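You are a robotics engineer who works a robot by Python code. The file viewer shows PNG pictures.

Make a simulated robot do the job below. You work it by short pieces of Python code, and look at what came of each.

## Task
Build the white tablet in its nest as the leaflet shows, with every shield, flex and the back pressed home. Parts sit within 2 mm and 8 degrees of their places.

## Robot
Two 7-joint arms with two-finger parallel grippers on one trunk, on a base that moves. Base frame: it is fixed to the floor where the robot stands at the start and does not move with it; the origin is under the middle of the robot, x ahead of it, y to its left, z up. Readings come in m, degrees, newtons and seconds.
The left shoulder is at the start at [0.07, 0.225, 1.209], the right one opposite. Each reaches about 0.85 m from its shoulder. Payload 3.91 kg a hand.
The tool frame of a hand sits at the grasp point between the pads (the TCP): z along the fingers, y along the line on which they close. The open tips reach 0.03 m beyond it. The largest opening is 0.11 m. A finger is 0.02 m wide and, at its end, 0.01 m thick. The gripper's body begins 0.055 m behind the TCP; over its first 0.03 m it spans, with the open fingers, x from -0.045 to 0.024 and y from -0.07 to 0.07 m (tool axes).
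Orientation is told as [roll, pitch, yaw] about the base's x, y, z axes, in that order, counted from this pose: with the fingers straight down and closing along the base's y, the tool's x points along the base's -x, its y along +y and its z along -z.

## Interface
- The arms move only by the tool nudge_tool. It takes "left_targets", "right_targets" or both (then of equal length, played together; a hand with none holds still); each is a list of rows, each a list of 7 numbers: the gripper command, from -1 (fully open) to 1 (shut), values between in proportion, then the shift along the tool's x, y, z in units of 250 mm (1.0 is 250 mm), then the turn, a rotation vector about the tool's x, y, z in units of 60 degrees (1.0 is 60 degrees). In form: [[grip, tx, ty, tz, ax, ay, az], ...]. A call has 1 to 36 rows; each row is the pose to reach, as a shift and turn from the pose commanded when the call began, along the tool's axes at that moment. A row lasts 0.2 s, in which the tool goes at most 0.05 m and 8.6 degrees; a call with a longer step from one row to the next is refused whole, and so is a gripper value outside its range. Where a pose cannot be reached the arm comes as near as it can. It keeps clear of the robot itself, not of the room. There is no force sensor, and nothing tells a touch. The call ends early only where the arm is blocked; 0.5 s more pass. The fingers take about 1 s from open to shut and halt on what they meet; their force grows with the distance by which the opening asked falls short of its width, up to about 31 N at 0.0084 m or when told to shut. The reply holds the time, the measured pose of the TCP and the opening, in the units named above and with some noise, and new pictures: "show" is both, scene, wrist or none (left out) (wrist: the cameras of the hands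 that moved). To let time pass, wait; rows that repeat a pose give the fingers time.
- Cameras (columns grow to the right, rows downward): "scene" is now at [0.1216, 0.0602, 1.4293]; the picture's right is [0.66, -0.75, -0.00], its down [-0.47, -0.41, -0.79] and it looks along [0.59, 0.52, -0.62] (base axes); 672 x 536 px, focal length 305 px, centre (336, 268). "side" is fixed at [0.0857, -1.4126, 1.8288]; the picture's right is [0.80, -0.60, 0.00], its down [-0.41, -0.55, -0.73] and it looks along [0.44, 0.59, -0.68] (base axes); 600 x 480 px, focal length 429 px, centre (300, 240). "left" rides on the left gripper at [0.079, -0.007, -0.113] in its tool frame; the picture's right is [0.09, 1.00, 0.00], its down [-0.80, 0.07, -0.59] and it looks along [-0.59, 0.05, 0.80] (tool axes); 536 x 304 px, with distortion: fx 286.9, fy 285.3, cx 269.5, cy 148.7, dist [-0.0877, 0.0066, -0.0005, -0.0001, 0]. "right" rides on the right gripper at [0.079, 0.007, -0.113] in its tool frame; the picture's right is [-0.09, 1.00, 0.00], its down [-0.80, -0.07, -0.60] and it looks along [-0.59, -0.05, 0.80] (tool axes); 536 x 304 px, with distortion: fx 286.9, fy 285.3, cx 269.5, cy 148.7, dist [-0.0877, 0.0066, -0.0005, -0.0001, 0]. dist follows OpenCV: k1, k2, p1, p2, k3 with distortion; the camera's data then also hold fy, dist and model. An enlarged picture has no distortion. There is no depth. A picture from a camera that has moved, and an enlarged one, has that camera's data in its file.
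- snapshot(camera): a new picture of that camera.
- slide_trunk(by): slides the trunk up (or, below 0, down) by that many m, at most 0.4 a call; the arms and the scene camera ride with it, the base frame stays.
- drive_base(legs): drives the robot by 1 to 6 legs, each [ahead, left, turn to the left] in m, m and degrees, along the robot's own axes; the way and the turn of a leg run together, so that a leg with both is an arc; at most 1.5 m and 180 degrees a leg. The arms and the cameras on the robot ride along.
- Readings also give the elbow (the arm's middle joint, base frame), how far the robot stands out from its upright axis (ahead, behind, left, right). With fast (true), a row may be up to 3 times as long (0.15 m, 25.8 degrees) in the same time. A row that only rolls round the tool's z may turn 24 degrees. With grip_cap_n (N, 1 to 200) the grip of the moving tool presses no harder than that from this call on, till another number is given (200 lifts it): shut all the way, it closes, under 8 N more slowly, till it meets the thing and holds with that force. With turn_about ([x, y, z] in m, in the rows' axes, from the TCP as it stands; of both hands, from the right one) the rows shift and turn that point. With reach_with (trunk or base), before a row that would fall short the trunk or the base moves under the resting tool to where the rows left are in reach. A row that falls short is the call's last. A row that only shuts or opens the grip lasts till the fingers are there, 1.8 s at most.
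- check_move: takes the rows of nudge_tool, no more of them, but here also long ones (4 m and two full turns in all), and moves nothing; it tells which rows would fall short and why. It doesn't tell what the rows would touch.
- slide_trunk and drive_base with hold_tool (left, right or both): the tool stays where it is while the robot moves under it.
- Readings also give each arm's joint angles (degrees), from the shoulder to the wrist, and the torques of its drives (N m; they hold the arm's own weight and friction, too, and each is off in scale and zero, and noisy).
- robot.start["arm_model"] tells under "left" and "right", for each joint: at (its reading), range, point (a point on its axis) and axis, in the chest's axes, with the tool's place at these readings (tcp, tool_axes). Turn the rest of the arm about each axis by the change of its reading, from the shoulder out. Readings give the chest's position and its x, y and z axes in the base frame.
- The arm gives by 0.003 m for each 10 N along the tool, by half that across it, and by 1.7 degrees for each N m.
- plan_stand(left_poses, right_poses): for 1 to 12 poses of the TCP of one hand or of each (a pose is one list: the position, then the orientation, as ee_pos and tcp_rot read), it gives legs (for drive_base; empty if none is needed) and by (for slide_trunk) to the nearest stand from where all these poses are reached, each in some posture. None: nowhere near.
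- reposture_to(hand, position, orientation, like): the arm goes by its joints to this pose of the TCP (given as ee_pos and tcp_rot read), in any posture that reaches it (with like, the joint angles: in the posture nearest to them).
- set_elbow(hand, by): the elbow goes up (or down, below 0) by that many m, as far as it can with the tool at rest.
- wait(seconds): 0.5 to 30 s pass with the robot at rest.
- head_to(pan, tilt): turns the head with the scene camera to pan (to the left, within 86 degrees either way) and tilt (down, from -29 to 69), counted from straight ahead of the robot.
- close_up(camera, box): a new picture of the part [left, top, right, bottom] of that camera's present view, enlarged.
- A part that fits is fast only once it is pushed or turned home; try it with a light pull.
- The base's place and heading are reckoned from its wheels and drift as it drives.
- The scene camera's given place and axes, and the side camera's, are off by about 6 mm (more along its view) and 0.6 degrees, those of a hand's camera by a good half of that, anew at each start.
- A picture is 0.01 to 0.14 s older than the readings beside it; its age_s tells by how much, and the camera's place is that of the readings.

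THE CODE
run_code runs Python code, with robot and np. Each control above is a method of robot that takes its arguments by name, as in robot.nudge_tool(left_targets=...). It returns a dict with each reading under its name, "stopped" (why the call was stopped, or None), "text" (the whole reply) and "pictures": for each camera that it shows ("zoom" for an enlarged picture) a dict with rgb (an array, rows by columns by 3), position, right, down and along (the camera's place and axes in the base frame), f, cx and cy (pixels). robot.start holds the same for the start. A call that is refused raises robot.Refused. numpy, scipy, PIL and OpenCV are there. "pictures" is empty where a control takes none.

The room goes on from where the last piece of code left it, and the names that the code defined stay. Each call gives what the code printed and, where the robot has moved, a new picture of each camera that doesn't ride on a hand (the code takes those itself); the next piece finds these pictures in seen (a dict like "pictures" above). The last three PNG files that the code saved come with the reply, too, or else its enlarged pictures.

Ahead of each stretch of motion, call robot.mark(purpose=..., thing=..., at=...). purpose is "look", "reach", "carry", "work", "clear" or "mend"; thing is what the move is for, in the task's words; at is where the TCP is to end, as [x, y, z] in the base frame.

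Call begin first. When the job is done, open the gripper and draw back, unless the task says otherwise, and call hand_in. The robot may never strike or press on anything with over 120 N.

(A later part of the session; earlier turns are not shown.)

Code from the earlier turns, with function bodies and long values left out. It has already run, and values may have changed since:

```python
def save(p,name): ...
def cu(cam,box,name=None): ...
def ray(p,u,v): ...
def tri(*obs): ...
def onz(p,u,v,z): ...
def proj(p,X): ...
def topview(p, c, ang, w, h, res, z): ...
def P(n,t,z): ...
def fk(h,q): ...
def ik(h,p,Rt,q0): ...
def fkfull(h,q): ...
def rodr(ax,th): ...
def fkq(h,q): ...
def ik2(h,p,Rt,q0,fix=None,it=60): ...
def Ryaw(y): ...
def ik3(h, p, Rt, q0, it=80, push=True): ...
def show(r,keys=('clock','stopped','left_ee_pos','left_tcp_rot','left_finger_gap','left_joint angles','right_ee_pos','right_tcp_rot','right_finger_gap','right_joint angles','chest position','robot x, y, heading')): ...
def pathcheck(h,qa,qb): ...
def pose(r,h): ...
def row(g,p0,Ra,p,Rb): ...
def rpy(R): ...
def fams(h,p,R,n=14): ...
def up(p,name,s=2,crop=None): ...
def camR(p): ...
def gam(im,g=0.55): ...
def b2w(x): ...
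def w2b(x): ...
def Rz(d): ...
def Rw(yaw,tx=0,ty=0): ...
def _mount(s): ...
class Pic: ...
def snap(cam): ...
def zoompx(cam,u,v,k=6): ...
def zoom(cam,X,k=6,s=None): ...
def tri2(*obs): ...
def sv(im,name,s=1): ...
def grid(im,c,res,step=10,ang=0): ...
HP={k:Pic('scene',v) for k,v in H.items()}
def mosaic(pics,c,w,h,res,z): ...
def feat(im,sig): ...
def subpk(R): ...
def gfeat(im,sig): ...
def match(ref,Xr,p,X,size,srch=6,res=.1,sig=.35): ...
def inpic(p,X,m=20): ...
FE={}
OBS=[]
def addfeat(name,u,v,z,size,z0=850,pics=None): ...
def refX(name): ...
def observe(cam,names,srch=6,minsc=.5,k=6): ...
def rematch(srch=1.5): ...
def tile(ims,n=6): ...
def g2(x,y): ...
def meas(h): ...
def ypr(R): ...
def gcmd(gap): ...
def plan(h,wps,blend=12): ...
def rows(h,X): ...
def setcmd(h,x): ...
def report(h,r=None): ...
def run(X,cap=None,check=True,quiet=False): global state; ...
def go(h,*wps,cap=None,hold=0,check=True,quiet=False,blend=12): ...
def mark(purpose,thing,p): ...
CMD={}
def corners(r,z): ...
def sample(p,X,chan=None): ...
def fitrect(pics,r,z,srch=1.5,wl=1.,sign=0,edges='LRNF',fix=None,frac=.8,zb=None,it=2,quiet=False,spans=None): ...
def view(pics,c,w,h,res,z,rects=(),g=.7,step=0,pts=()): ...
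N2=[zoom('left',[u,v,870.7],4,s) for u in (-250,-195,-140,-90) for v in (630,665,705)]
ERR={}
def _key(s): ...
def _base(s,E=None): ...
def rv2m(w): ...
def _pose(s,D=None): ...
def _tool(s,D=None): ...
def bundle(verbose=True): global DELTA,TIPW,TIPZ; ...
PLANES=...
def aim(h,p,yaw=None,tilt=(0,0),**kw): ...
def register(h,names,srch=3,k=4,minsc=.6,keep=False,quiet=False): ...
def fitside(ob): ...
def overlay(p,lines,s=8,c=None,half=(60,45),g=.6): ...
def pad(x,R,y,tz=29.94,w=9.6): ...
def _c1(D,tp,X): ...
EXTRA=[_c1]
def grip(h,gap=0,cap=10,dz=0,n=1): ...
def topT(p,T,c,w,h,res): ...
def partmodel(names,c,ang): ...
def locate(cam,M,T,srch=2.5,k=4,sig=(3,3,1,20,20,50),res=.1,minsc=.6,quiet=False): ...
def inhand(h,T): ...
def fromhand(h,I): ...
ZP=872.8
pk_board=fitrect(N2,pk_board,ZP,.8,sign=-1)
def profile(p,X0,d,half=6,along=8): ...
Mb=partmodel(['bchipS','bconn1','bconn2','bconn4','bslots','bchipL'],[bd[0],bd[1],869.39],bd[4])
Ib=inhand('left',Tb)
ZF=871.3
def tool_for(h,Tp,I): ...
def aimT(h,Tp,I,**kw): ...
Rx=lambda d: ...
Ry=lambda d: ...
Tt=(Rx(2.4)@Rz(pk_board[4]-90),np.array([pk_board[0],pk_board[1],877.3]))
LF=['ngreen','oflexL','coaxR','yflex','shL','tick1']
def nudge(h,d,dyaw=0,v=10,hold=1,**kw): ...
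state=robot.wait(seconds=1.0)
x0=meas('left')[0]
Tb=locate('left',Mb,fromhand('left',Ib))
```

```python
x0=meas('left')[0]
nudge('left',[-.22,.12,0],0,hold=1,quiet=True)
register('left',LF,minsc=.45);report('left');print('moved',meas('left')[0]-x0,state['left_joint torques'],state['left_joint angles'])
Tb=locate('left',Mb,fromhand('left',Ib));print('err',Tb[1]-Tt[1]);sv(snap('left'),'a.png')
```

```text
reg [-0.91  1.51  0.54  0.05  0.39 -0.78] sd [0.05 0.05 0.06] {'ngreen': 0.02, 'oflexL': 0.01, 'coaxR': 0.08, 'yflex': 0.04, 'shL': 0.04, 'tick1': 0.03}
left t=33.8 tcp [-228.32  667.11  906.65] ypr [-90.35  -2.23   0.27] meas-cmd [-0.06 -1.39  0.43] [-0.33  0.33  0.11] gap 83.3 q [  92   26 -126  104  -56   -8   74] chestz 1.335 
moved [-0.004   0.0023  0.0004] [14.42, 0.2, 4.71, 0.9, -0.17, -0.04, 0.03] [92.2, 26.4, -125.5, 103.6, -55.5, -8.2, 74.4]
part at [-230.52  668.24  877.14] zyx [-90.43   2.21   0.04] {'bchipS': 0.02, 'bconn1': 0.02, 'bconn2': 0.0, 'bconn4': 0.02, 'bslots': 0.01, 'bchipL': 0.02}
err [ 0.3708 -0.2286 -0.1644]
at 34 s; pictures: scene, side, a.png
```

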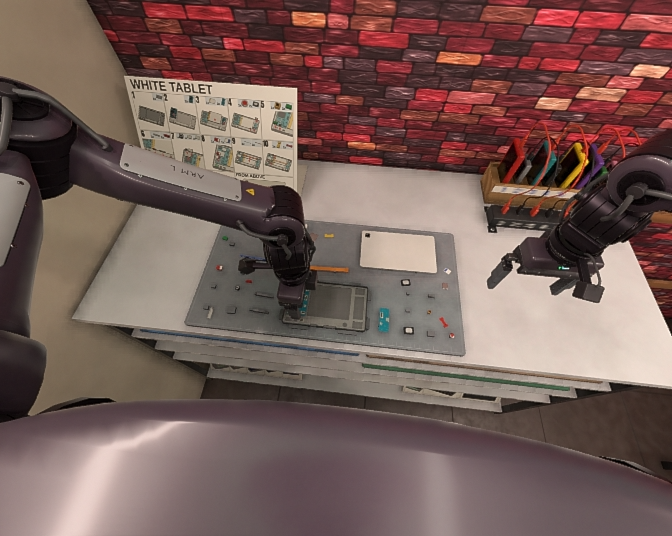

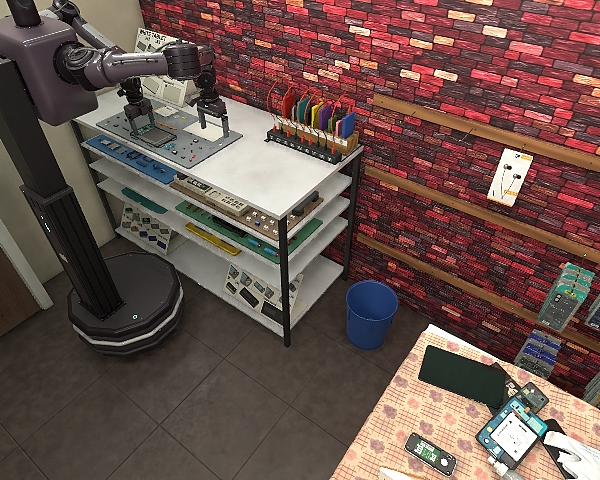

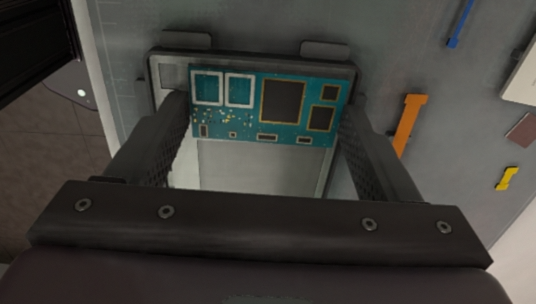

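```python
def st(h,d=(0,0,0),dyaw=0,gap=None):
    c=CMD[h];return np.r_[c['p']+np.array(d,float),c['yaw']+dyaw,c['tilt'],c['gap'] if gap is None else gap]
x0=meas('left')[0]
run({'left':np.array([st('left',(.27,-.11,2.4)),st('left',(.27,-.11,0)),st('left',(.27,-.11,0))])},check=False,quiet=True)
register('left',LF,minsc=.45);report('left');print('moved',meas('left')[0]-x0,state['left_joint torques'],state['left_joint angles'])
Tb=locate('left',Mb,fromhand('left',Ib));print('err',Tb[1]-Tt[1]);sv(snap('left'),'a.png')
```

```text
reg [-0.63  0.76  0.74  0.15  1.16 -0.48] sd [0.06 0.05 0.07] {'ngreen': 0.04, 'oflexL': 0.04, 'coaxR': 0.09, 'yflex': 0.03, 'shL': 0.03, 'tick1': 0.04}
left t=34.5 tcp [-229.61  667.97  906.53] ypr [-90.34  -2.24   0.26] meas-cmd [-1.63 -0.43  0.32] [-0.32  0.32  0.09] gap 83.3 q [  92   27 -126  104  -55   -8   74] chestz 1.335 
moved [-1.2929  0.8505 -0.1154] [14.34, 0.06, 4.53, 0.67, -0.17, -0.03, 0.03] [92.2, 26.6, -125.6, 103.5, -55.4, -8.2, 74.1]
part at [-231.79  669.1   877.02] zyx [-90.41   2.13   0.09] {'bchipS': 0.02, 'bconn1': 0.02, 'bconn2': 0.01, 'bconn4': 0.04, 'bslots': 0.04, 'bchipL': 0.02}
err [-0.9045  0.6291 -0.2813]
at 35 s; pictures: scene, side, a.png
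```

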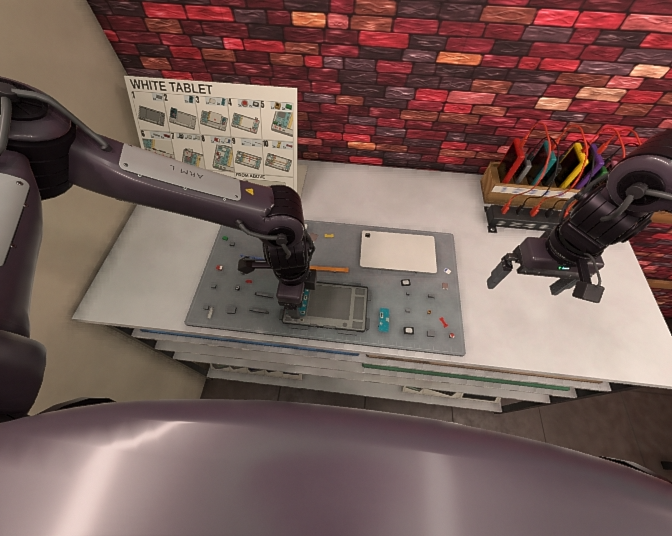

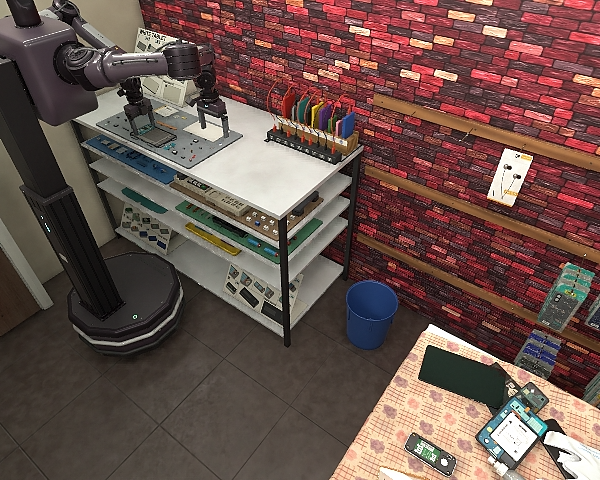

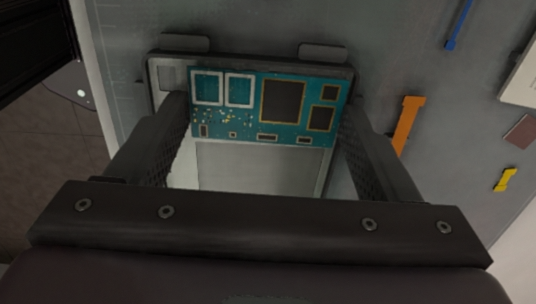

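```python
x0=meas('left')[0]
run({'left':np.array([st('left',(1.6,-1.1,1.2)),st('left',(.9,-.63,2.4)),st('left',(.9,-.63,0)),st('left',(.9,-.63,0))])},check=False,quiet=True)
register('left',LF,minsc=.45);report('left');print('moved',meas('left')[0]-x0,state['left_joint torques'],state['left_joint angles'])
Tb=locate('left',Mb,fromhand('left',Ib));print('err',Tb[1]-Tt[1]);sv(snap('left'),'a.png')
```

```text
reg [-1.05  0.37  0.57  0.58  0.67  0.42] sd [0.05 0.05 0.07] {'ngreen': 0.03, 'oflexL': 0.01, 'coaxR': 0.11, 'yflex': 0.03, 'shL': 0.03, 'tick1': 0.03}
left t=35.4 tcp [-227.96  665.96  906.44] ypr [-90.35  -2.2    0.23] meas-cmd [-0.88 -1.8   0.23] [-0.33  0.36  0.07] gap 83.3 q [  92   26 -125  104  -56   -8   74] chestz 1.335 
moved [ 1.6471 -2.0003 -0.0897] [14.22, 0.05, 4.49, 0.77, -0.16, -0.13, 0.04] [92.0, 26.5, -125.4, 103.8, -55.6, -8.4, 74.5]
part at [-230.14  667.08  876.93] zyx [-90.43   2.15   0.11] {'bchipS': 0.02, 'bconn1': 0.02, 'bconn2': 0.01, 'bconn4': 0.03, 'bslots': 0.02, 'bchipL': 0.02}
err [ 0.7476 -1.3929 -0.3699]
at 35 s; pictures: scene, side, a.png
```

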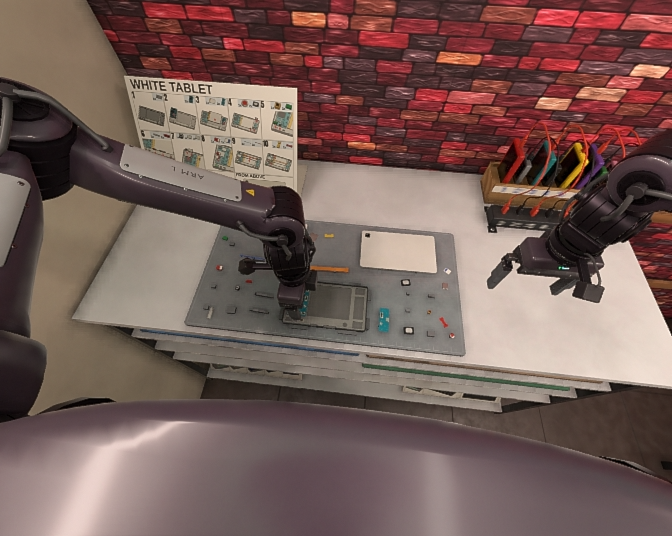

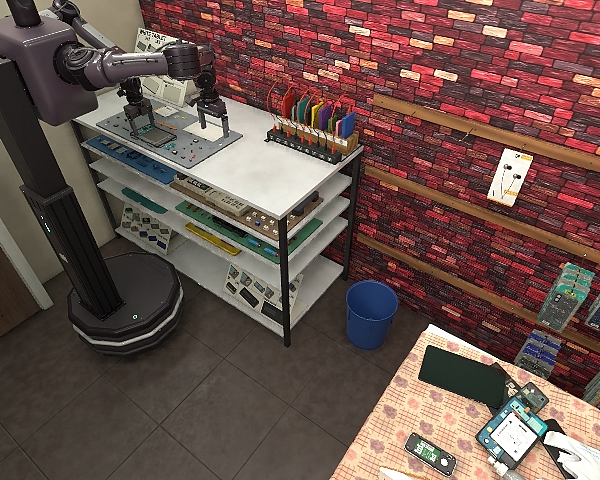

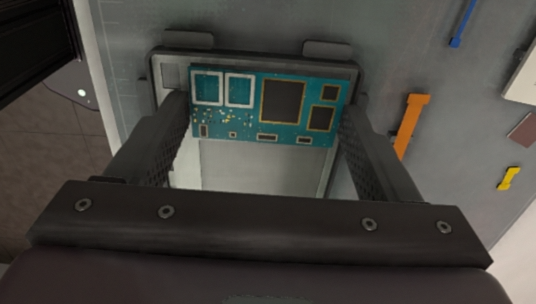

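```python
HIST=[]
def logit(h,tag=''):
    x,R=meas(h);s=snap(h);e=ERR.get(_key(s),np.zeros(6));c=CMD[h]
    HIST.append(dict(h=h,t=state['clock'],x=x,cmd=c['p'].copy(),e=e,ee=b2w(state[h+'_ee_pos']),tag=tag))
    print('  true-cmd',(x-c['p']).round(2),'ee-true',(b2w(state[h+'_ee_pos'])-x).round(2),'cam-true',(-e[:3]).round(2),'head',snap('scene').tg.round(2),'tq',state[h+'_joint torques'],state[h+'_joint angles'])
logit('left')
x0=meas('left')[0];d=np.array([-.75,1.39,.6])
run({'left':np.array([st('left',d*k/5) for k in range(1,6)]+[st('left',d)])},check=False,quiet=True)
register('left',LF,minsc=.45);report('left');print('moved',meas('left')[0]-x0);logit('left')
Tb=locate('left',Mb,fromhand('left',Ib));print('err',Tb[1]-Tt[1]);sv(snap('left'),'a.png')
```

```text
true-cmd [-0.88 -1.8   0.23] ee-true [-0.32 -0.38 -1.24] cam-true [ 1.05 -0.37 -0.57] head [-118.78  376.33 1523.7 ] tq [14.22, 0.05, 4.49, 0.77, -0.16, -0.13, 0.04] [92.0, 26.5, -125.4, 103.8, -55.6, -8.4, 74.5]
reg [ 0.25  0.19  0.22  0.81 -0.07  0.06] sd [0.05 0.05 0.06] {'ngreen': 0.03, 'oflexL': 0.01, 'coaxR': 0.06, 'yflex': 0.06, 'shL': 0.03, 'tick1': 0.04}
left t=36.7 tcp [-229.14  667.81  907.26] ypr [-90.36  -2.22   0.28] meas-cmd [-1.31 -1.35  0.45] [-0.34  0.34  0.12] gap 83.3 q [  92   27 -125  104  -56   -8   74] chestz 1.335 
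moved [-1.1804  1.8447  0.8232]
  true-cmd [-1.31 -1.35  0.45] ee-true [ 0.21 -0.34 -0.56] cam-true [-0.25 -0.19 -0.22] head [-118.81  376.23 1523.7 ] tq [14.43, 0.6, 4.65, 0.68, -0.23, -0.08, 0.08] [92.2, 26.6, -125.4, 103.6, -55.6, -8.2, 74.2]
part at [-231.34  668.93  877.75] zyx [-90.44   2.16   0.05] {'bchipS': 0.02, 'bconn1': 0.02, 'bconn2': 0.01, 'bconn4': 0.03, 'bslots': 0.02, 'bchipL': 0.02}
err [-0.4554  0.4651  0.4484]
at 37 s; pictures: scene, side, a.png
```

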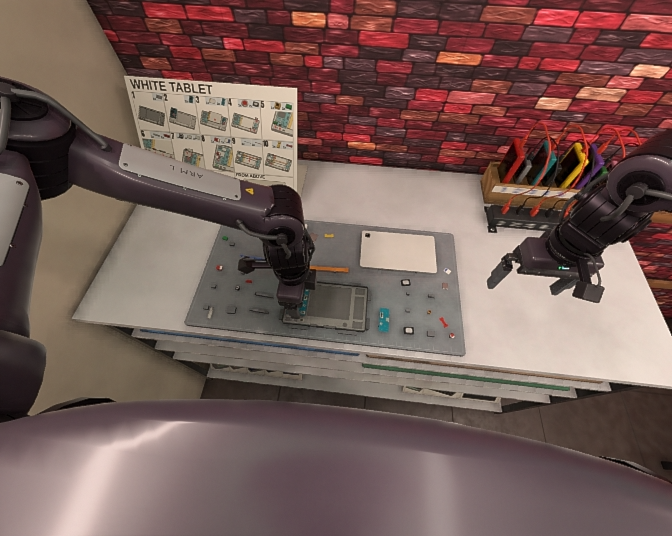

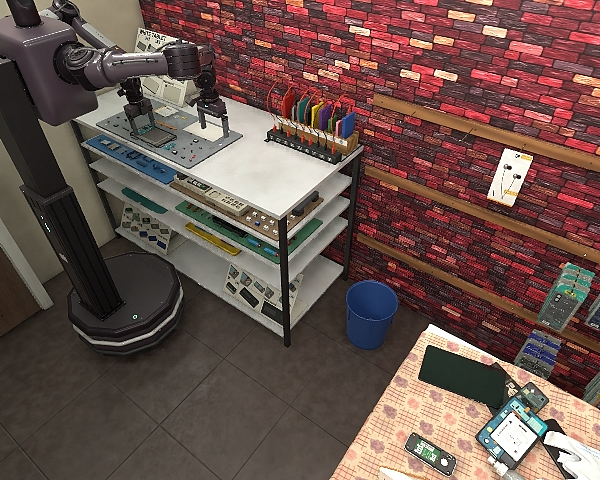

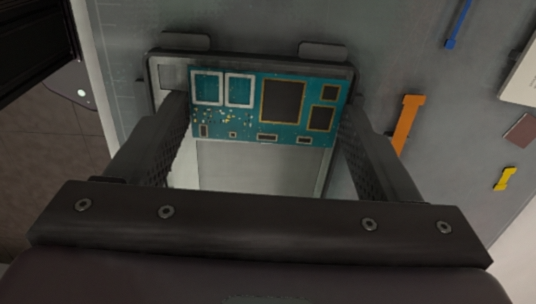

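```python
x0=meas('left')[0];d=np.array([.2,-.25,-1.0])
run({'left':np.array([st('left',d),st('left',d)])},check=False,quiet=True)
register('left',LF,minsc=.45);report('left');print('moved',meas('left')[0]-x0);logit('left')
Tb=locate('left',Mb,fromhand('left',Ib));print('err',Tb[1]-Tt[1]);sv(snap('left'),'a.png')
```

```text
reg [-0.94  0.11  0.52  0.2   0.   -0.14] sd [0.05 0.05 0.06] {'ngreen': 0.01, 'oflexL': 0.01, 'coaxR': 0.06, 'yflex': 0.04, 'shL': 0.1, 'tick1': 0.03}
left t=37.2 tcp [-228.08  667.91  906.48] ypr [-90.34  -2.28   0.36] meas-cmd [-0.45 -1.    0.67] [-0.32  0.28  0.2 ] gap 83.3 q [  92   26 -125  103  -56   -8   74] chestz 1.335 
moved [ 1.0618  0.0999 -0.7799]
  true-cmd [-0.45 -1.    0.67] ee-true [-0.38 -0.27 -0.38] cam-true [ 0.94 -0.11 -0.52] head [-118.69  376.29 1523.7 ] tq [14.11, 0.76, 4.38, 0.82, -0.16, -0.18, -0.02] [92.0, 26.5, -125.3, 103.4, -55.6, -8.2, 74.2]
part at [-230.32  669.06  876.97] zyx [-90.42   2.26  -0.04] {'bchipS': 0.02, 'bconn1': 0.02, 'bconn2': 0.0, 'bconn4': 0.02, 'bslots': 0.01, 'bchipL': 0.02}
err [ 0.5647  0.5898 -0.3335]
at 37 s; pictures: scene, side, a.png
```

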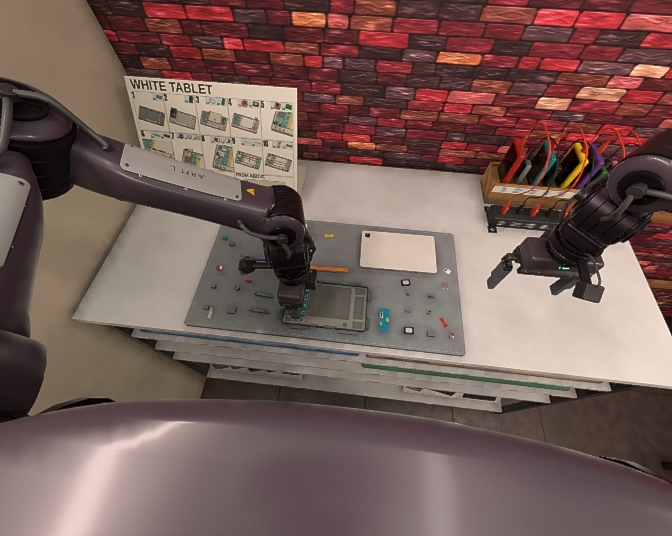

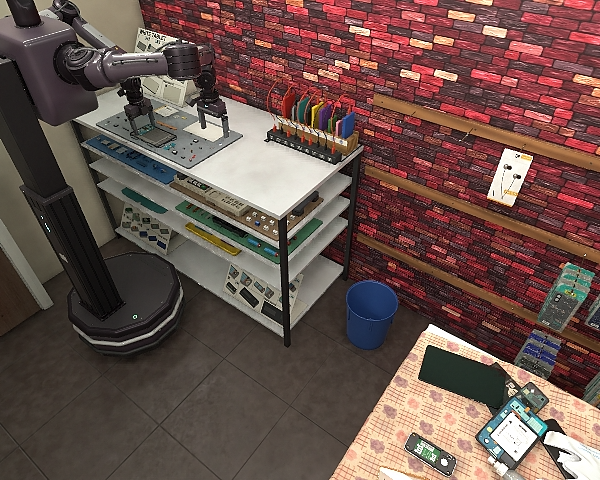

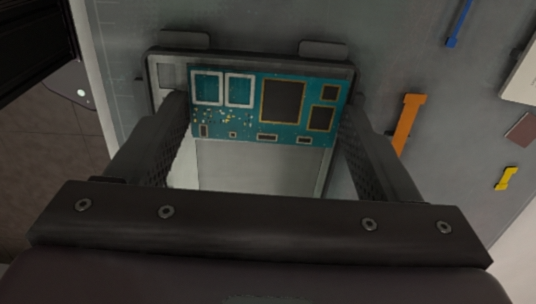

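```python
mark('clear','main board',meas('left')[0])
run({'left':np.array([st('left',gap=88),st('left',gap=88)])},check=False,quiet=True)
register('left',LF,minsc=.45);report('left');logit('left')
Tb=locate('left',Mb,(Rz(pk_board[4]-90),np.array([pk_board[0],pk_board[1],872.8])),sig=(3,3,3,50,50,50));print('err',Tb[1]-[pk_board[0],pk_board[1],ZF+1])
sv(gam(zoom('left',Tb[1],2.2).rgb,.7),'a.png',2.5)
```

```text
reg [-0.86 -1.41  0.53 -0.53 -0.07  0.45] sd [0.05 0.05 0.06] {'ngreen': 0.03, 'oflexL': 0.01, 'coaxR': 0.04, 'yflex': 0.11, 'shL': 0.11, 'tick1': 0.02}
left t=38.2 tcp [-228.68  667.54  906.29] ypr [-90.01  -2.54   0.12] meas-cmd [-1.05 -1.36  0.47] [ 0.01  0.02 -0.05] gap 87.4 q [  92   27 -125  104  -55   -9   74] chestz 1.335 
  true-cmd [-1.05 -1.36  0.47] ee-true [-0.31 -0.26 -0.39] cam-true [ 0.86  1.41 -0.53] head [-118.81  376.23 1523.7 ] tq [14.84, 0.97, 4.64, 0.92, -0.22, -0.05, 0.02] [91.9, 26.8, -125.3, 103.8, -55.4, -8.7, 74.5]
part at [-231.    668.51  872.25] zyx [-90.26  -0.32   0.2 ] {'bchipS': 0.02, 'bconn1': 0.03, 'bconn2': 0.08, 'bconn4': 0.06, 'bslots': 0.02, 'bchipL': 0.01}
err [-0.1111  0.0396 -0.0484]
at 38 s; pictures: scene, side, a.png
```

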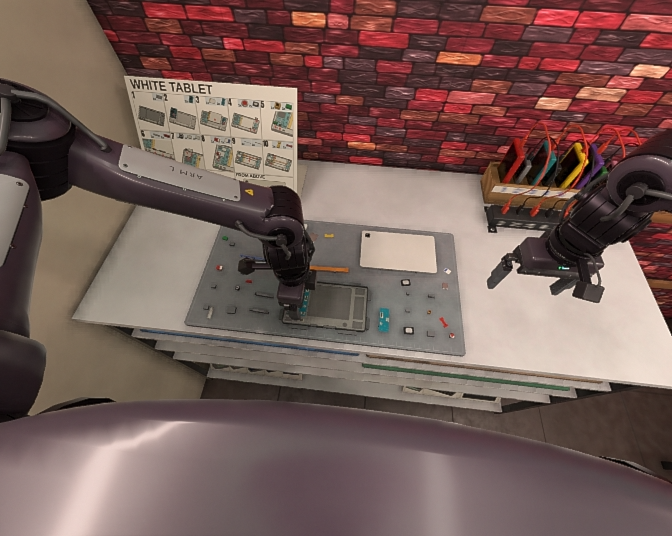

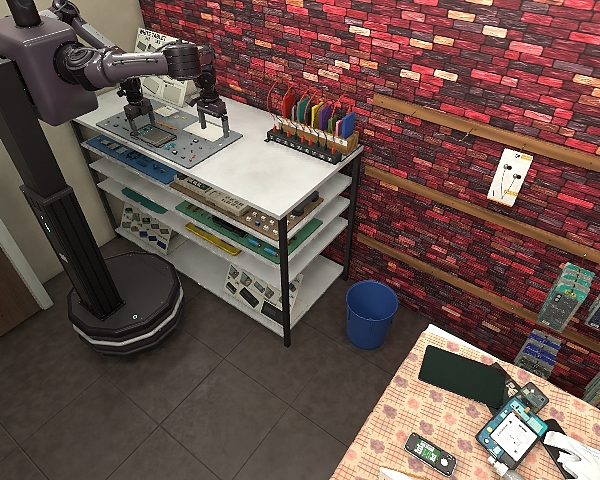

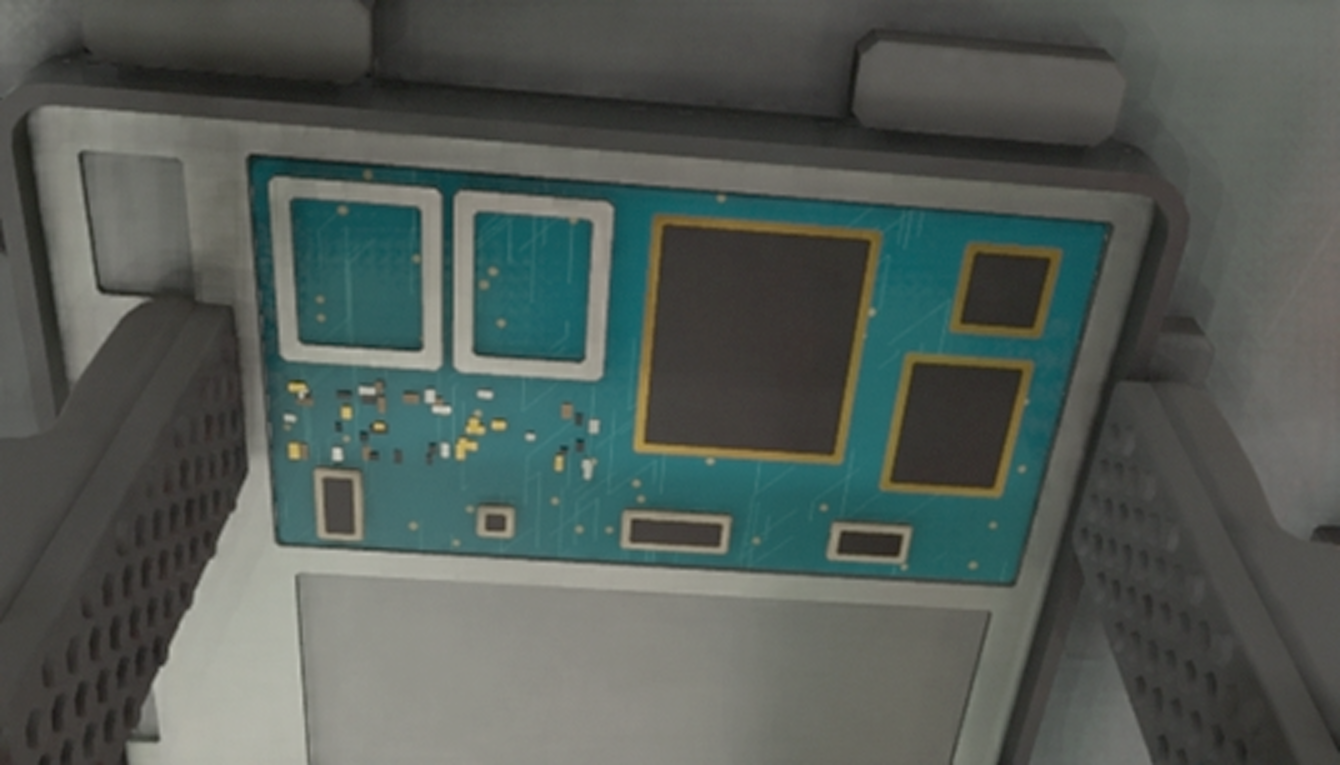

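```python
s=snap('left');TB=Tb
for f in Mb['F']:
    X=TB[0]@f['x']+TB[1];sz_=f['size'][::-1] if hasattr(f['size'],'__len__') else f['size']
    addfeat('m'+f['n'][1:],X[0],X[1],X[2],sz_,z0=X[2],pics=[zoom('left',X,4,s)]);print('m'+f['n'][1:],X.round(2))
BOARDPICS=[zoom('left',[u,v,872.3],4.5,s) for u in (-241,-219) for v in (640,668,697)]
szb=zoom('side',[-290,850,878])
for n in ('volt','battxt'):
    X=refX(n);px,sc,Y=match(FE[n]['ref'],X,szb,X,FE[n]['size'],srch=8,res=.2,sig=.8);print(n,sc,tri2((FE[n]['ref'],*FE[n]['px']),(szb,*px)))
bt=fitrect(HP['board'],[-294,852,96,80,-5],878,4,sign=1)
sv(view(HP['board'],bt[:2],130,110,.13,878,[bt],step=10),'a.png')
```

```text
mchipS [-244.67  701.47  872.02]
mconn1 [-214.11  692.42  873.25]
mconn2 [-213.74  670.38  873.37]
mconn4 [-215.24  633.29  873.57]
mslots [-242.33  644.72  873.64]
mchipL [-236.67  676.48  872.19]
volt 0.9425359 (array([-296.0571,  870.8766,  876.4782]), array([0.2355, 0.2355]))
battxt 0.7453166 (array([-290.1024,  832.4879,  876.4539]), array([0.25, 0.25]))
rect [-293.93  848.16   96.27   80.14   -4.83] res {'F': (10, 0.04), 'L': (10, 0.03), 'N': (10, 0.02), 'R': (10, 0.02)}
at 38 s; pictures: a.png
```

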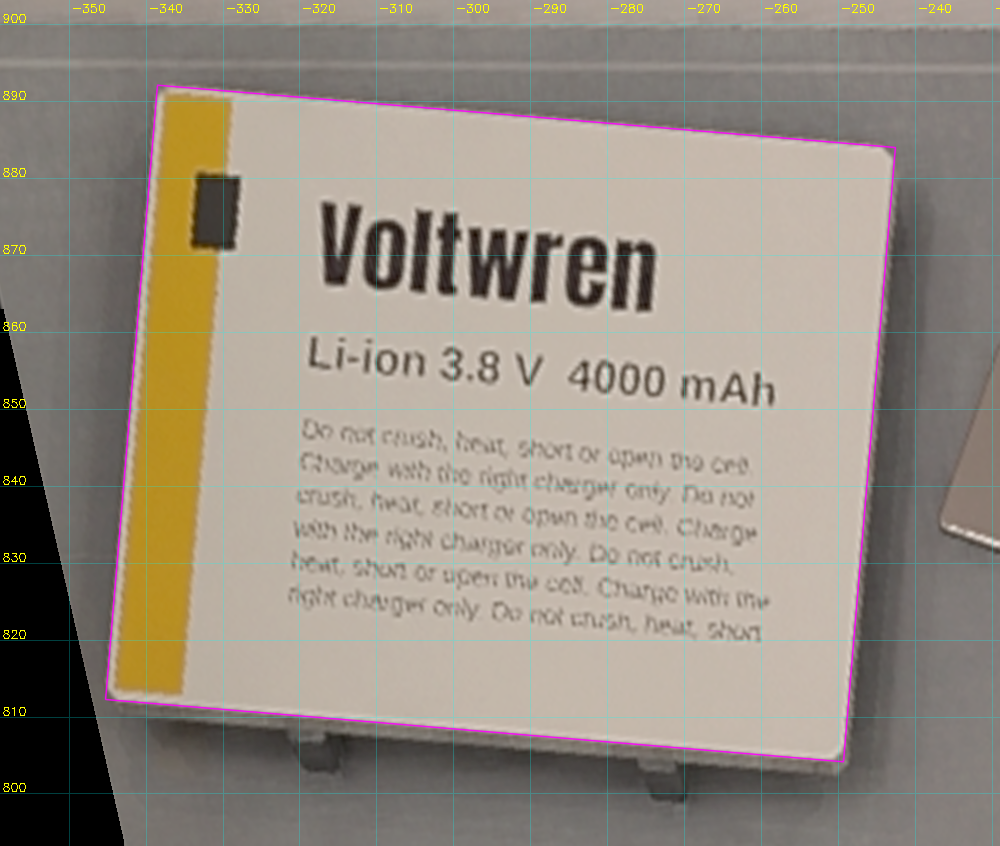

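```python
for n in ('volt','battxt'): FE[n]['X']=FE[n]['ref'].onz(*FE[n]['px'],878.3)
mark('reach','battery',[bt[0],bt[1],906.4])
c=CMD['left']['p']
go('left',dict(p=c+[0,0,20],v=80),dict(p=[bt[0]-.5,bt[1]+2,926],yaw=bt[4],tilt=(0,0),gap=105),dict(p=[bt[0]-.5,bt[1]+2,915],v=50),hold=1)
o1=observe('left',['volt','battxt','shL','yflex','battNR'],srch=3,k=3.5)
sv(snap('left'),'a.png',2)
bundle(False);report('left');print({n:FE[n]['X'].round(2) for n in ['volt','battxt','shL','yflex','battNR','nribF','bchipS','tick1']})
```

```text
left t=41.6 tcp [-296.69  849.33  913.12] ypr [-4.69 -0.22  0.01] meas-cmd [-2.26 -0.83 -1.88] [ 0.14 -0.22  0.01] gap 104.5 q [  83   19 -113   54  -66    9  124] chestz 1.333 
left volt sc 0.96 d [-0.88 -0.72] 
left battxt sc 0.87 d [-0.9  -0.51] 
left shL sc 0.70 d [-1.51 -0.44] 
left yflex sc 0.87 d [-1.97 -0.34] 
left battNR sc 0.89 d [-2.06 -0.74] 
left t=41.6 tcp [-295.67  849.39  913.74] ypr [-4.72 -0.21  0.02] meas-cmd [-1.24 -0.77 -1.26] [ 0.11 -0.21  0.02] gap 104.5 q [  83   19 -113   54  -66    9  124] chestz 1.333 
{'volt': array([-295.45,  868.14,  879.55]), 'battxt': array([-289.58,  830.35,  879.09]), 'shL': array([-220.84,  845.  ,  869.42]), 'yflex': array([-181.42,  858.4 ,  870.47]), 'battNR': array([-252.51,  816.79,  878.25]), 'nribF': array([-206.78,  707.88,  872.7 ]), 'bchipS': array([-197.96,  781.76,  869.21]), 'tick1': array([-247.32,  585.68,  867.98])}
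at 42 s; pictures: scene, side, a.png
```

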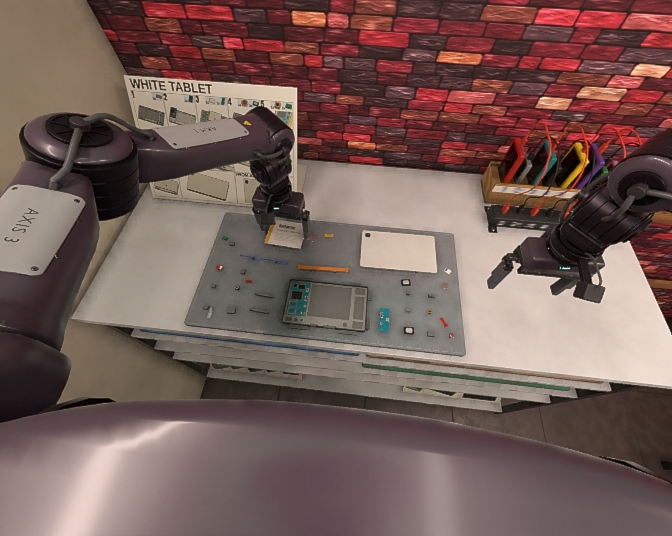

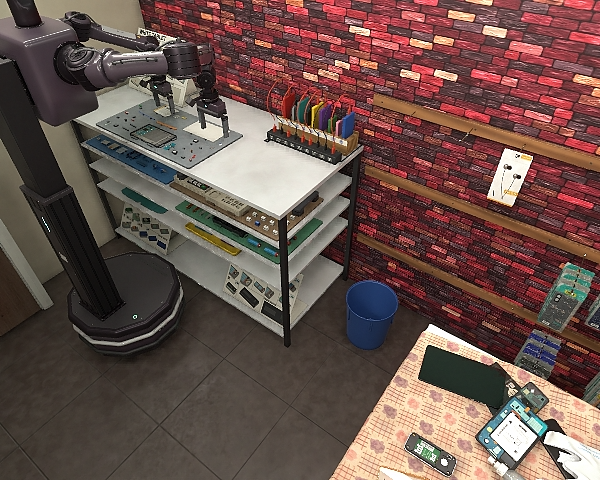

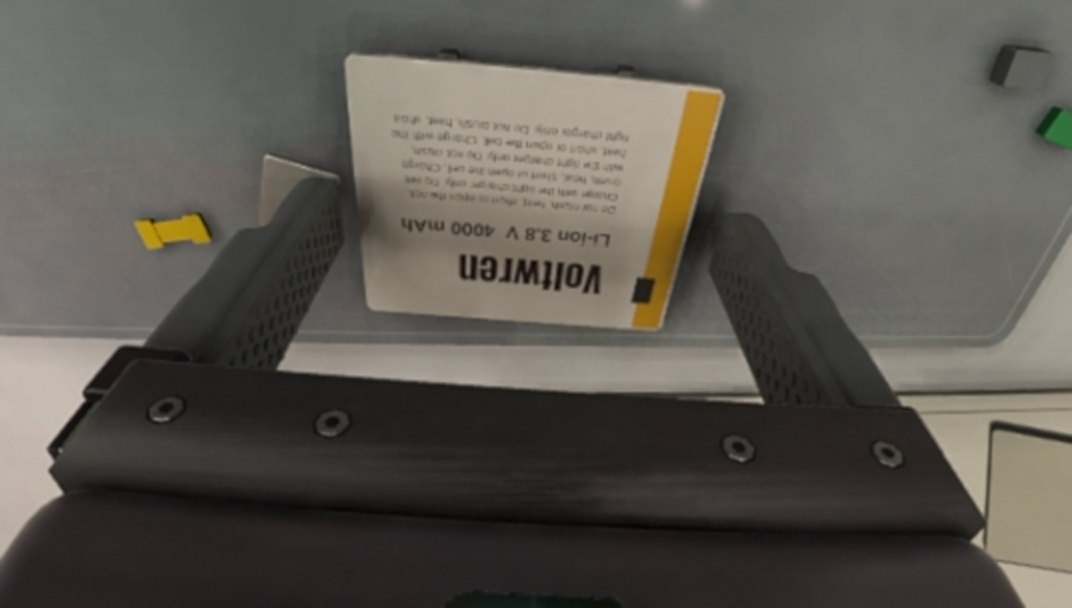

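```python
PIN={'nribF':(-206.64,707.95,872.8),'nribN':(-206.88,626.99,872.8),'nribR':(-100.09,690.83,872.79),'nribR2':(-100.04,628.26,872.79),'oflexL':(-243.03,752.42,876.11),'coaxR':(-276.06,760.09,875.9),'ngreen':(-244.8,615.43,872.8)}
EXTRA.append(lambda D,tp,X:np.concatenate([(X(n)-np.array(v))/.03 for n,v in PIN.items()]))
PLANES['batt']=['volt','battxt']
OBS[:]=[o for o in OBS if o['n']!='battNR']
bundle(False);report('left');print({n:FE[n]['X'].round(2) for n in ['volt','battxt','shL','yflex','bchipS','tick1']})
s=snap('left');B2=[zoom('left',[-294+du,848+dv,878.5],3.5,s) for du in (-30,30) for dv in (-25,25)]
for z in (878.5,879.2): bt=fitrect(B2,[-294,848,96,80,-4.8],z,1.5,sign=1)
p=B2[2];R=Rz(bt[4]);X0=np.r_[bt[:2],879.2]+R@[35,-40,0];print(p.pose()[1],X0@R[:,1],profile(p,X0,R[:,1],4,4))
sv(view(B2,X0,30,16,.03,879.2,[bt]),'a.png')
hz=zoom('scene',[-294,820,878]);sv(view(hz,X0,30,16,.03,879.2,[bt]),'b.png');print(profile(hz,X0,R[:,1],4,4),hz.pose()[1])
```

```text
left t=41.6 tcp [-295.67  849.19  914.12] ypr [-4.73 -0.21  0.01] meas-cmd [-1.24 -0.97 -0.88] [ 0.1  -0.21  0.01] gap 104.5 q [  83   19 -113   54  -66    9  124] chestz 1.333 
{'volt': array([-295.44,  868.72,  878.89]), 'battxt': array([-289.53,  830.48,  878.89]), 'shL': array([-220.68,  844.98,  869.56]), 'yflex': array([-181.26,  858.34,  870.67]), 'bchipS': array([-197.81,  781.77,  869.37]), 'tick1': array([-247.17,  585.82,  868.1 ])}
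rect [-293.87  847.36   95.96   80.66   -4.82] res {'F': (14, 0.0), 'L': (10, 0.01), 'N': (10, 0.0), 'R': (10, 0.0)}
rect [-293.88  846.99   95.5    80.27   -4.82] res {'F': (14, 0.0), 'L': (10, 0.02), 'N': (10, 0.0), 'R': (10, 0.01)}
[-296.7042  770.7492 1024.6784] 779.2798630816325 [(776.23, 3.2), (776.63, -6.5), (777.18, -13.5), (777.48, -13.5), (778.28, -4.6), (778.73, -4.4), (779.13, 57.1), (779.93, 47.4), (780.58, -4.8)]
[(777.83, 15.2), (779.68, 25.2), (780.93, -1.6)] [-118.5955  381.2576 1529.7619]
at 42 s; pictures: a.png, b.png
```

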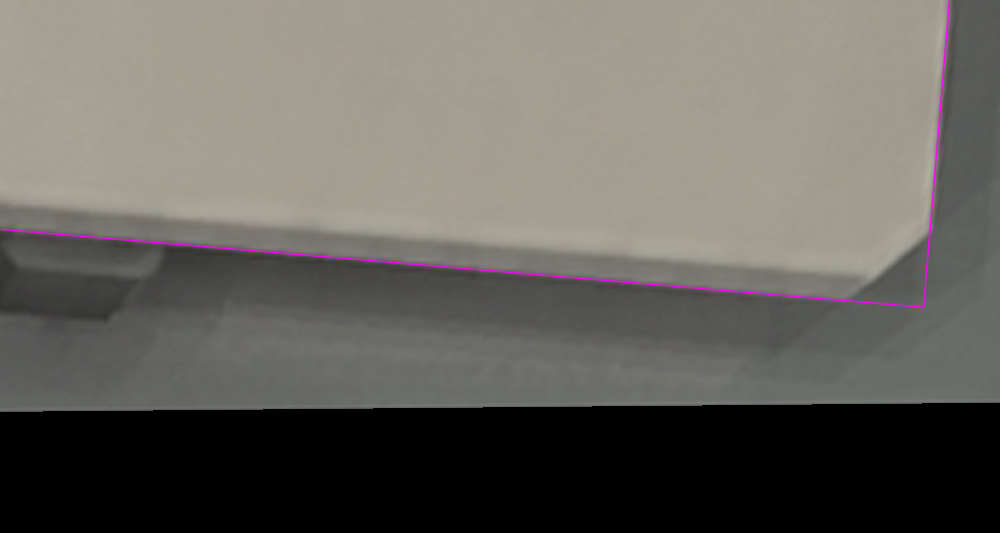

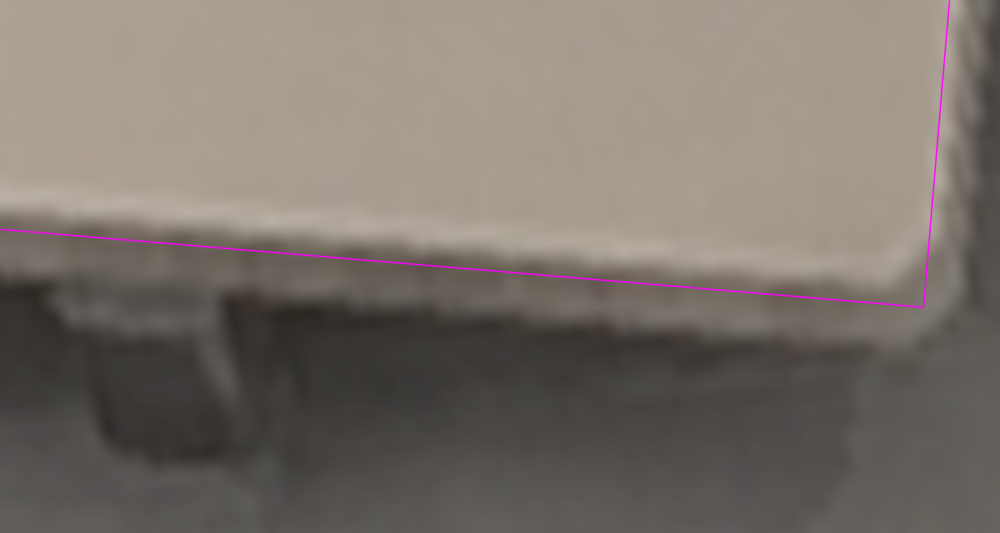

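```python
bt=fitrect(B2,bt,878.6,1.,sign=1,zb=875.5)
Mt=partmodel(['volt','battxt'],[bt[0],bt[1],878.85],bt[4])
w=aim('left',[bt[0],bt[1],907.1],bt[4],gap=102,v=25)
go('left',w,quiet=True)
register('left',['volt','battxt','shL','yflex']);report('left');logit('left')
```

```text
rect [-293.87  847.36   95.88   80.46   -4.82] res {'F': (14, 0.01), 'L': (10, 0.02), 'R': (10, 0.0)}
reg [-0.82 -0.82  0.32 -0.02 -0.11  0.04] sd [0.06 0.1  0.16] {'volt': 0.01, 'battxt': 0.01, 'yflex': 0.01}
left t=42.7 tcp [-293.37  847.24  907.31] ypr [-4.78  0.15  0.07] meas-cmd [-0.74 -1.09 -0.67] [ 0.13 -0.06  0.08] gap 101.6 q [  83   18 -113   53  -65    9  124] chestz 1.333 
  true-cmd [-0.74 -1.09 -0.67] ee-true [-1.31  0.57  0.39] cam-true [ 0.82  0.82 -0.32] head [-118.85  377.08 1522.7 ] tq [19.5, 0.05, 3.75, -0.8, -0.29, -0.02, 0.07] [82.6, 18.4, -113.1, 53.1, -65.0, 9.2, 123.5]
at 43 s; pictures: scene, side, 622_zoom.png, 623_zoom.png, 624_zoom.png
```

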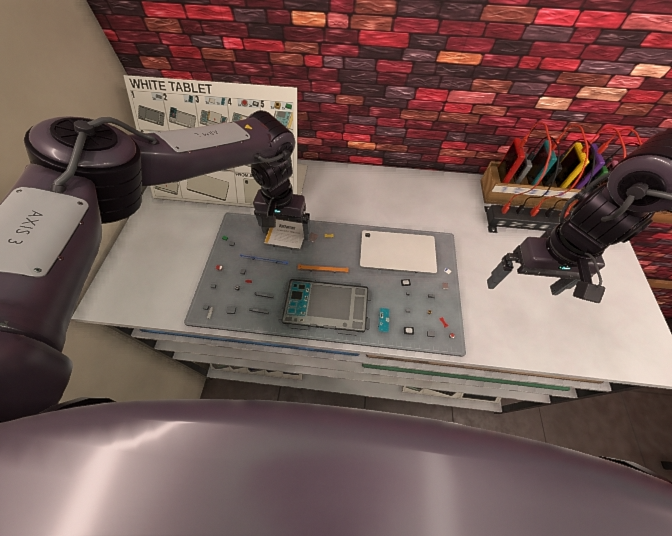

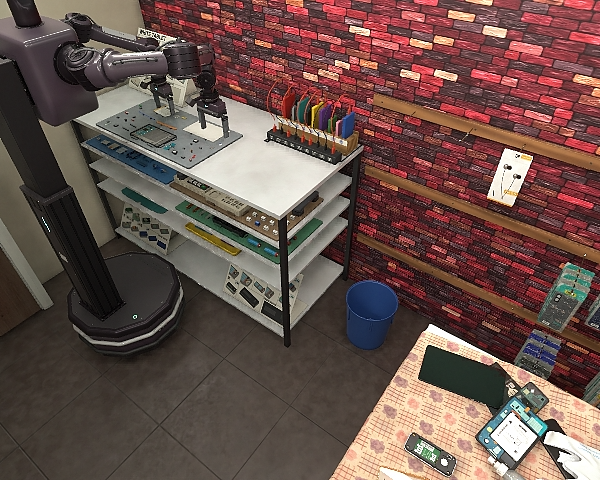

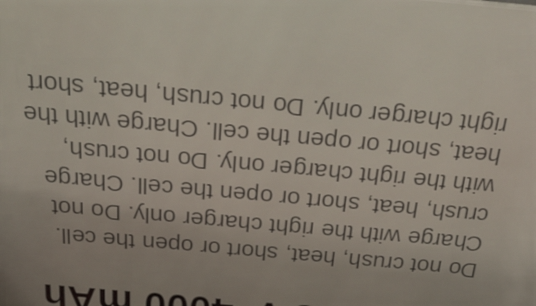

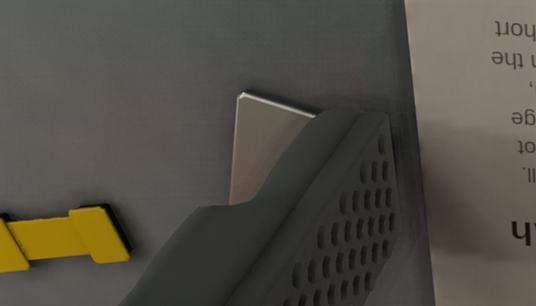

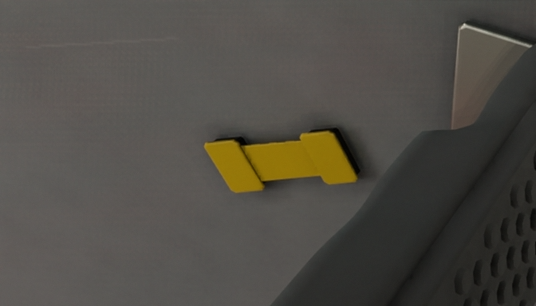

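```python
def partmodel2(pics,c,ang,fs):
    T=(Rz(ang),np.array(c,float));F=[]
    for i,(x,y,z,sz_) in enumerate(fs):
        X=T[0]@[x,y,z]+T[1];p=min(pics,key=lambda p:np.abs((p.proj(X)[0]-np.array(p.rgb.shape[1::-1])/2)/np.array(p.rgb.shape[1::-1])).max())
        F.append(dict(n=f'f{i}',ref=p,x=np.array([x,y,z],float),size=sz_))
    return dict(T=T,F=F)
bt[:2]+=Rz(bt[4])[:2,1]*.38;bt[3]=79.95
Mt=partmodel2(B2,[bt[0],bt[1],878.85],bt[4],[(-18,22,0,(18,14)),(16,22,0,(16,14)),(-18,-20,0,(18,14)),(28,-20,0,(18,14)),(-39,25,0,(12,14))])
grip('left',0,12)
Tb=locate('left',Mt,Mt['T'],k=3.5);It=inhand('left',Tb);print(It[1])
assert abs(state['left_finger_gap']*1000-95.5)<1.5
pk_bat=fitrect(N2,[-156.7,668.0,96.9,80.7,-.35],ZP,.6,sign=-1)
Tt=(Rz(pk_bat[4]),np.array([pk_bat[0],pk_bat[1],874.9]));x,y=tool_for('left',Tt,It);print(x,y)
mark('carry','battery',x)
c=CMD['left']['p']
go('left',dict(p=c+[0,0,14],v=60),dict(p=x+[-.7,2,18],yaw=y[0],tilt=y[1:]),dict(p=x+[-.7,2,6.5],v=40),hold=1)
sv(gam(snap('left').rgb,.8),'a.png',2)
```

```text
left t=43.9 tcp [-293.22  848.42  908.4 ] ypr [-5.29  0.1   0.21] meas-cmd [-0.59  0.08  0.41] [-0.38 -0.11  0.22] gap 95.7 q [  83   18 -113   53  -65    9  123] chestz 1.333 
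part at [-293.13  848.36  880.04] zyx [-5.32 -0.05  0.06] {'f0': 0.01, 'f1': 0.01, 'f2': 0.01, 'f3': 0.01, 'f4': 0.0}
[-0.0601 -0.0401 28.3569]
rect [-156.9   668.04   96.64   80.61   -0.32] res {'F': (14, 0.03), 'L': (33, 0.02), 'N': (18, 0.02), 'R': (39, 0.02)}
[-156.9628  668.1122  903.2568] [-0.2886  0.0544  0.2713]
left t=46.2 tcp [-158.55  667.72  910.36] ypr [-0.54  0.11  0.6 ] meas-cmd [-0.88 -2.39  0.61] [-0.25  0.05  0.33] gap 95.7 q [  78   20 -106   94  -71  -12  162] chestz 1.335
at 46 s; pictures: scene, side, a.png
```

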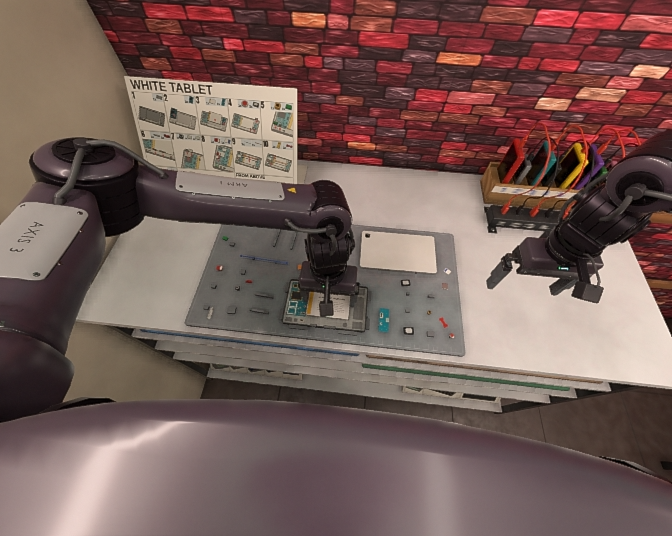

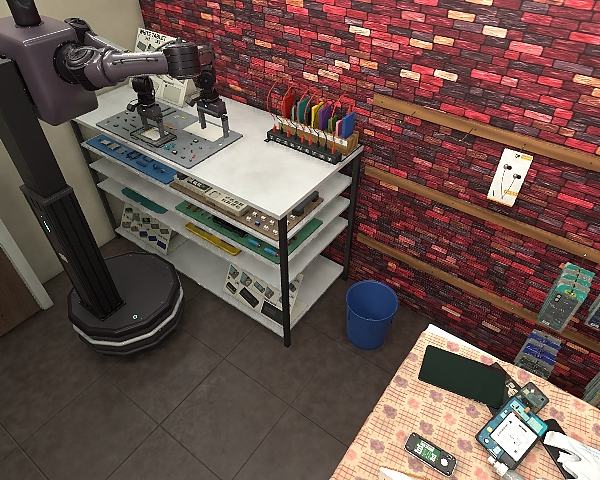

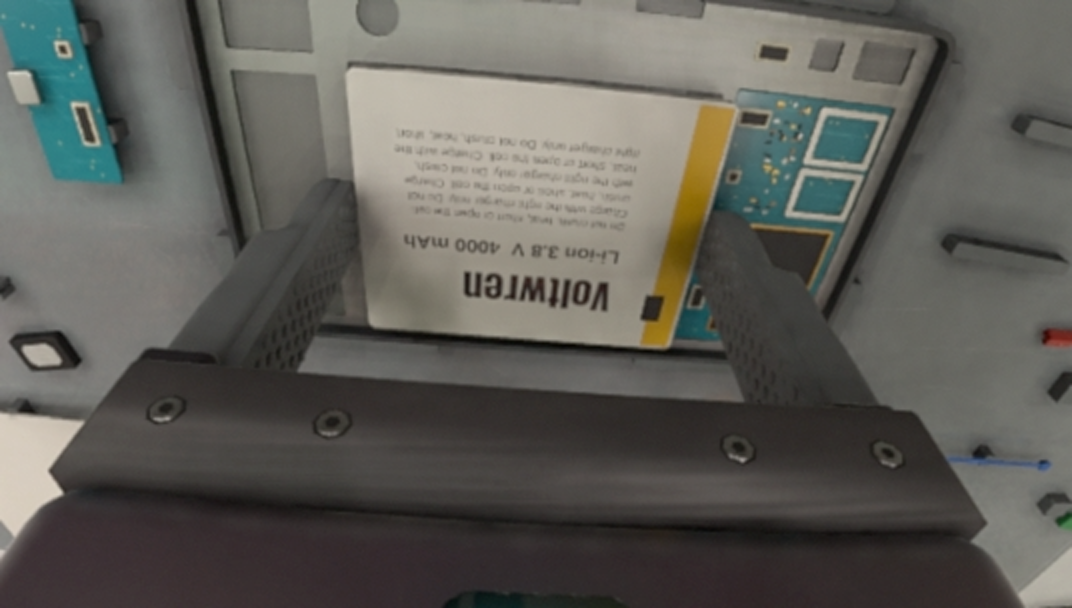

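```python
FE['nconn']['X']=FE['nconn']['ref'].onz(*FE['nconn']['px'],873.8)
o1=observe('left',['nconn','nsq','ngreen','nribR2','subc1','subc2','spkF'],srch=4,k=4)
sv(tile(o1,7),'a.png')
bundle(False);report('left');print({n:FE[n]['X'].round(2) for n in ['nconn','nsq','subc1','subc2','spkF','bcard','bump']})
NF=['nconn','nsq','ngreen','nribR2','mslots','mconn4','subc1']
register('left',NF);logit('left')
Tb=locate('left',Mt,fromhand('left',It),k=3.5);It=inhand('left',Tb);print(It[1],'err',Tb[1]-Tt[1])
s=snap('left');N3=[zoom('left',[u,v,ZP],4,s) for u,v in ((-240,618),(-200,612),(-160,612),(-120,615),(-88,620),(-88,660))]
```

```text
left nconn sc 0.95 d [0.33 0.34] 
left nsq sc 0.90 d [ 0.33 -0.08] 
left ngreen sc 0.89 d [0.48 0.29] 
left nribR2 sc 0.94 d [0.04 0.28] 
left subc1 sc 0.92 d [1.05 0.02] 
left subc2 sc 0.92 d [ 1.02 -0.11] 
left spkF sc 0.96 d [3.73 2.16] 
left t=46.2 tcp [-158.68  667.4   910.57] ypr [-0.55  0.06  0.63] meas-cmd [-1.02 -2.71  0.81] [-0.26  0.01  0.36] gap 95.7 q [  78   20 -106   94  -71  -12  162] chestz 1.335 
{'nconn': array([-215.  ,  616.06,  873.7 ]), 'nsq': array([-229.2 ,  615.49,  872.8 ]), 'subc1': array([-35.81, 646.36, 877.29]), 'subc2': array([-36.2 , 626.41, 877.27]), 'spkF': array([ 20.75, 739.21, 872.75]), 'bcard': array([126.28, 785.25, 868.38]), 'bump': array([-79.16, 866.28, 877.67])}
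reg [-0.13 -0.34  0.3   0.46  1.12 -0.23] sd [0.07 0.05 0.07] {'nconn': 0.06, 'nsq': 0.07, 'ngreen': 0.06, 'nribR2': 0.02, 'mslots': 0.1, 'mconn4': 0.24, 'subc1': 0.03}
  true-cmd [-1.01 -2.73  0.91] ee-true [0.68 0.09 0.63] cam-true [ 0.13  0.34 -0.3 ] head [-118.69  376.61 1524.6 ] tq [15.02, -0.53, 5.51, 1.91, -0.14, -0.09, 0.02] [78.1, 19.9, -105.7, 93.5, -71.0, -11.9, 162.5]
part at [-158.59  667.08  882.4 ] zyx [-0.59  0.01 -0.35] {'f0': 0.01, 'f1': 0.01, 'f2': 0.0, 'f3': 0.01, 'f4': 0.01}
[ 0.0094 -0.0692 28.2683] err [-1.6916 -0.9529  7.501 ]
at 46 s; pictures: a.png
```

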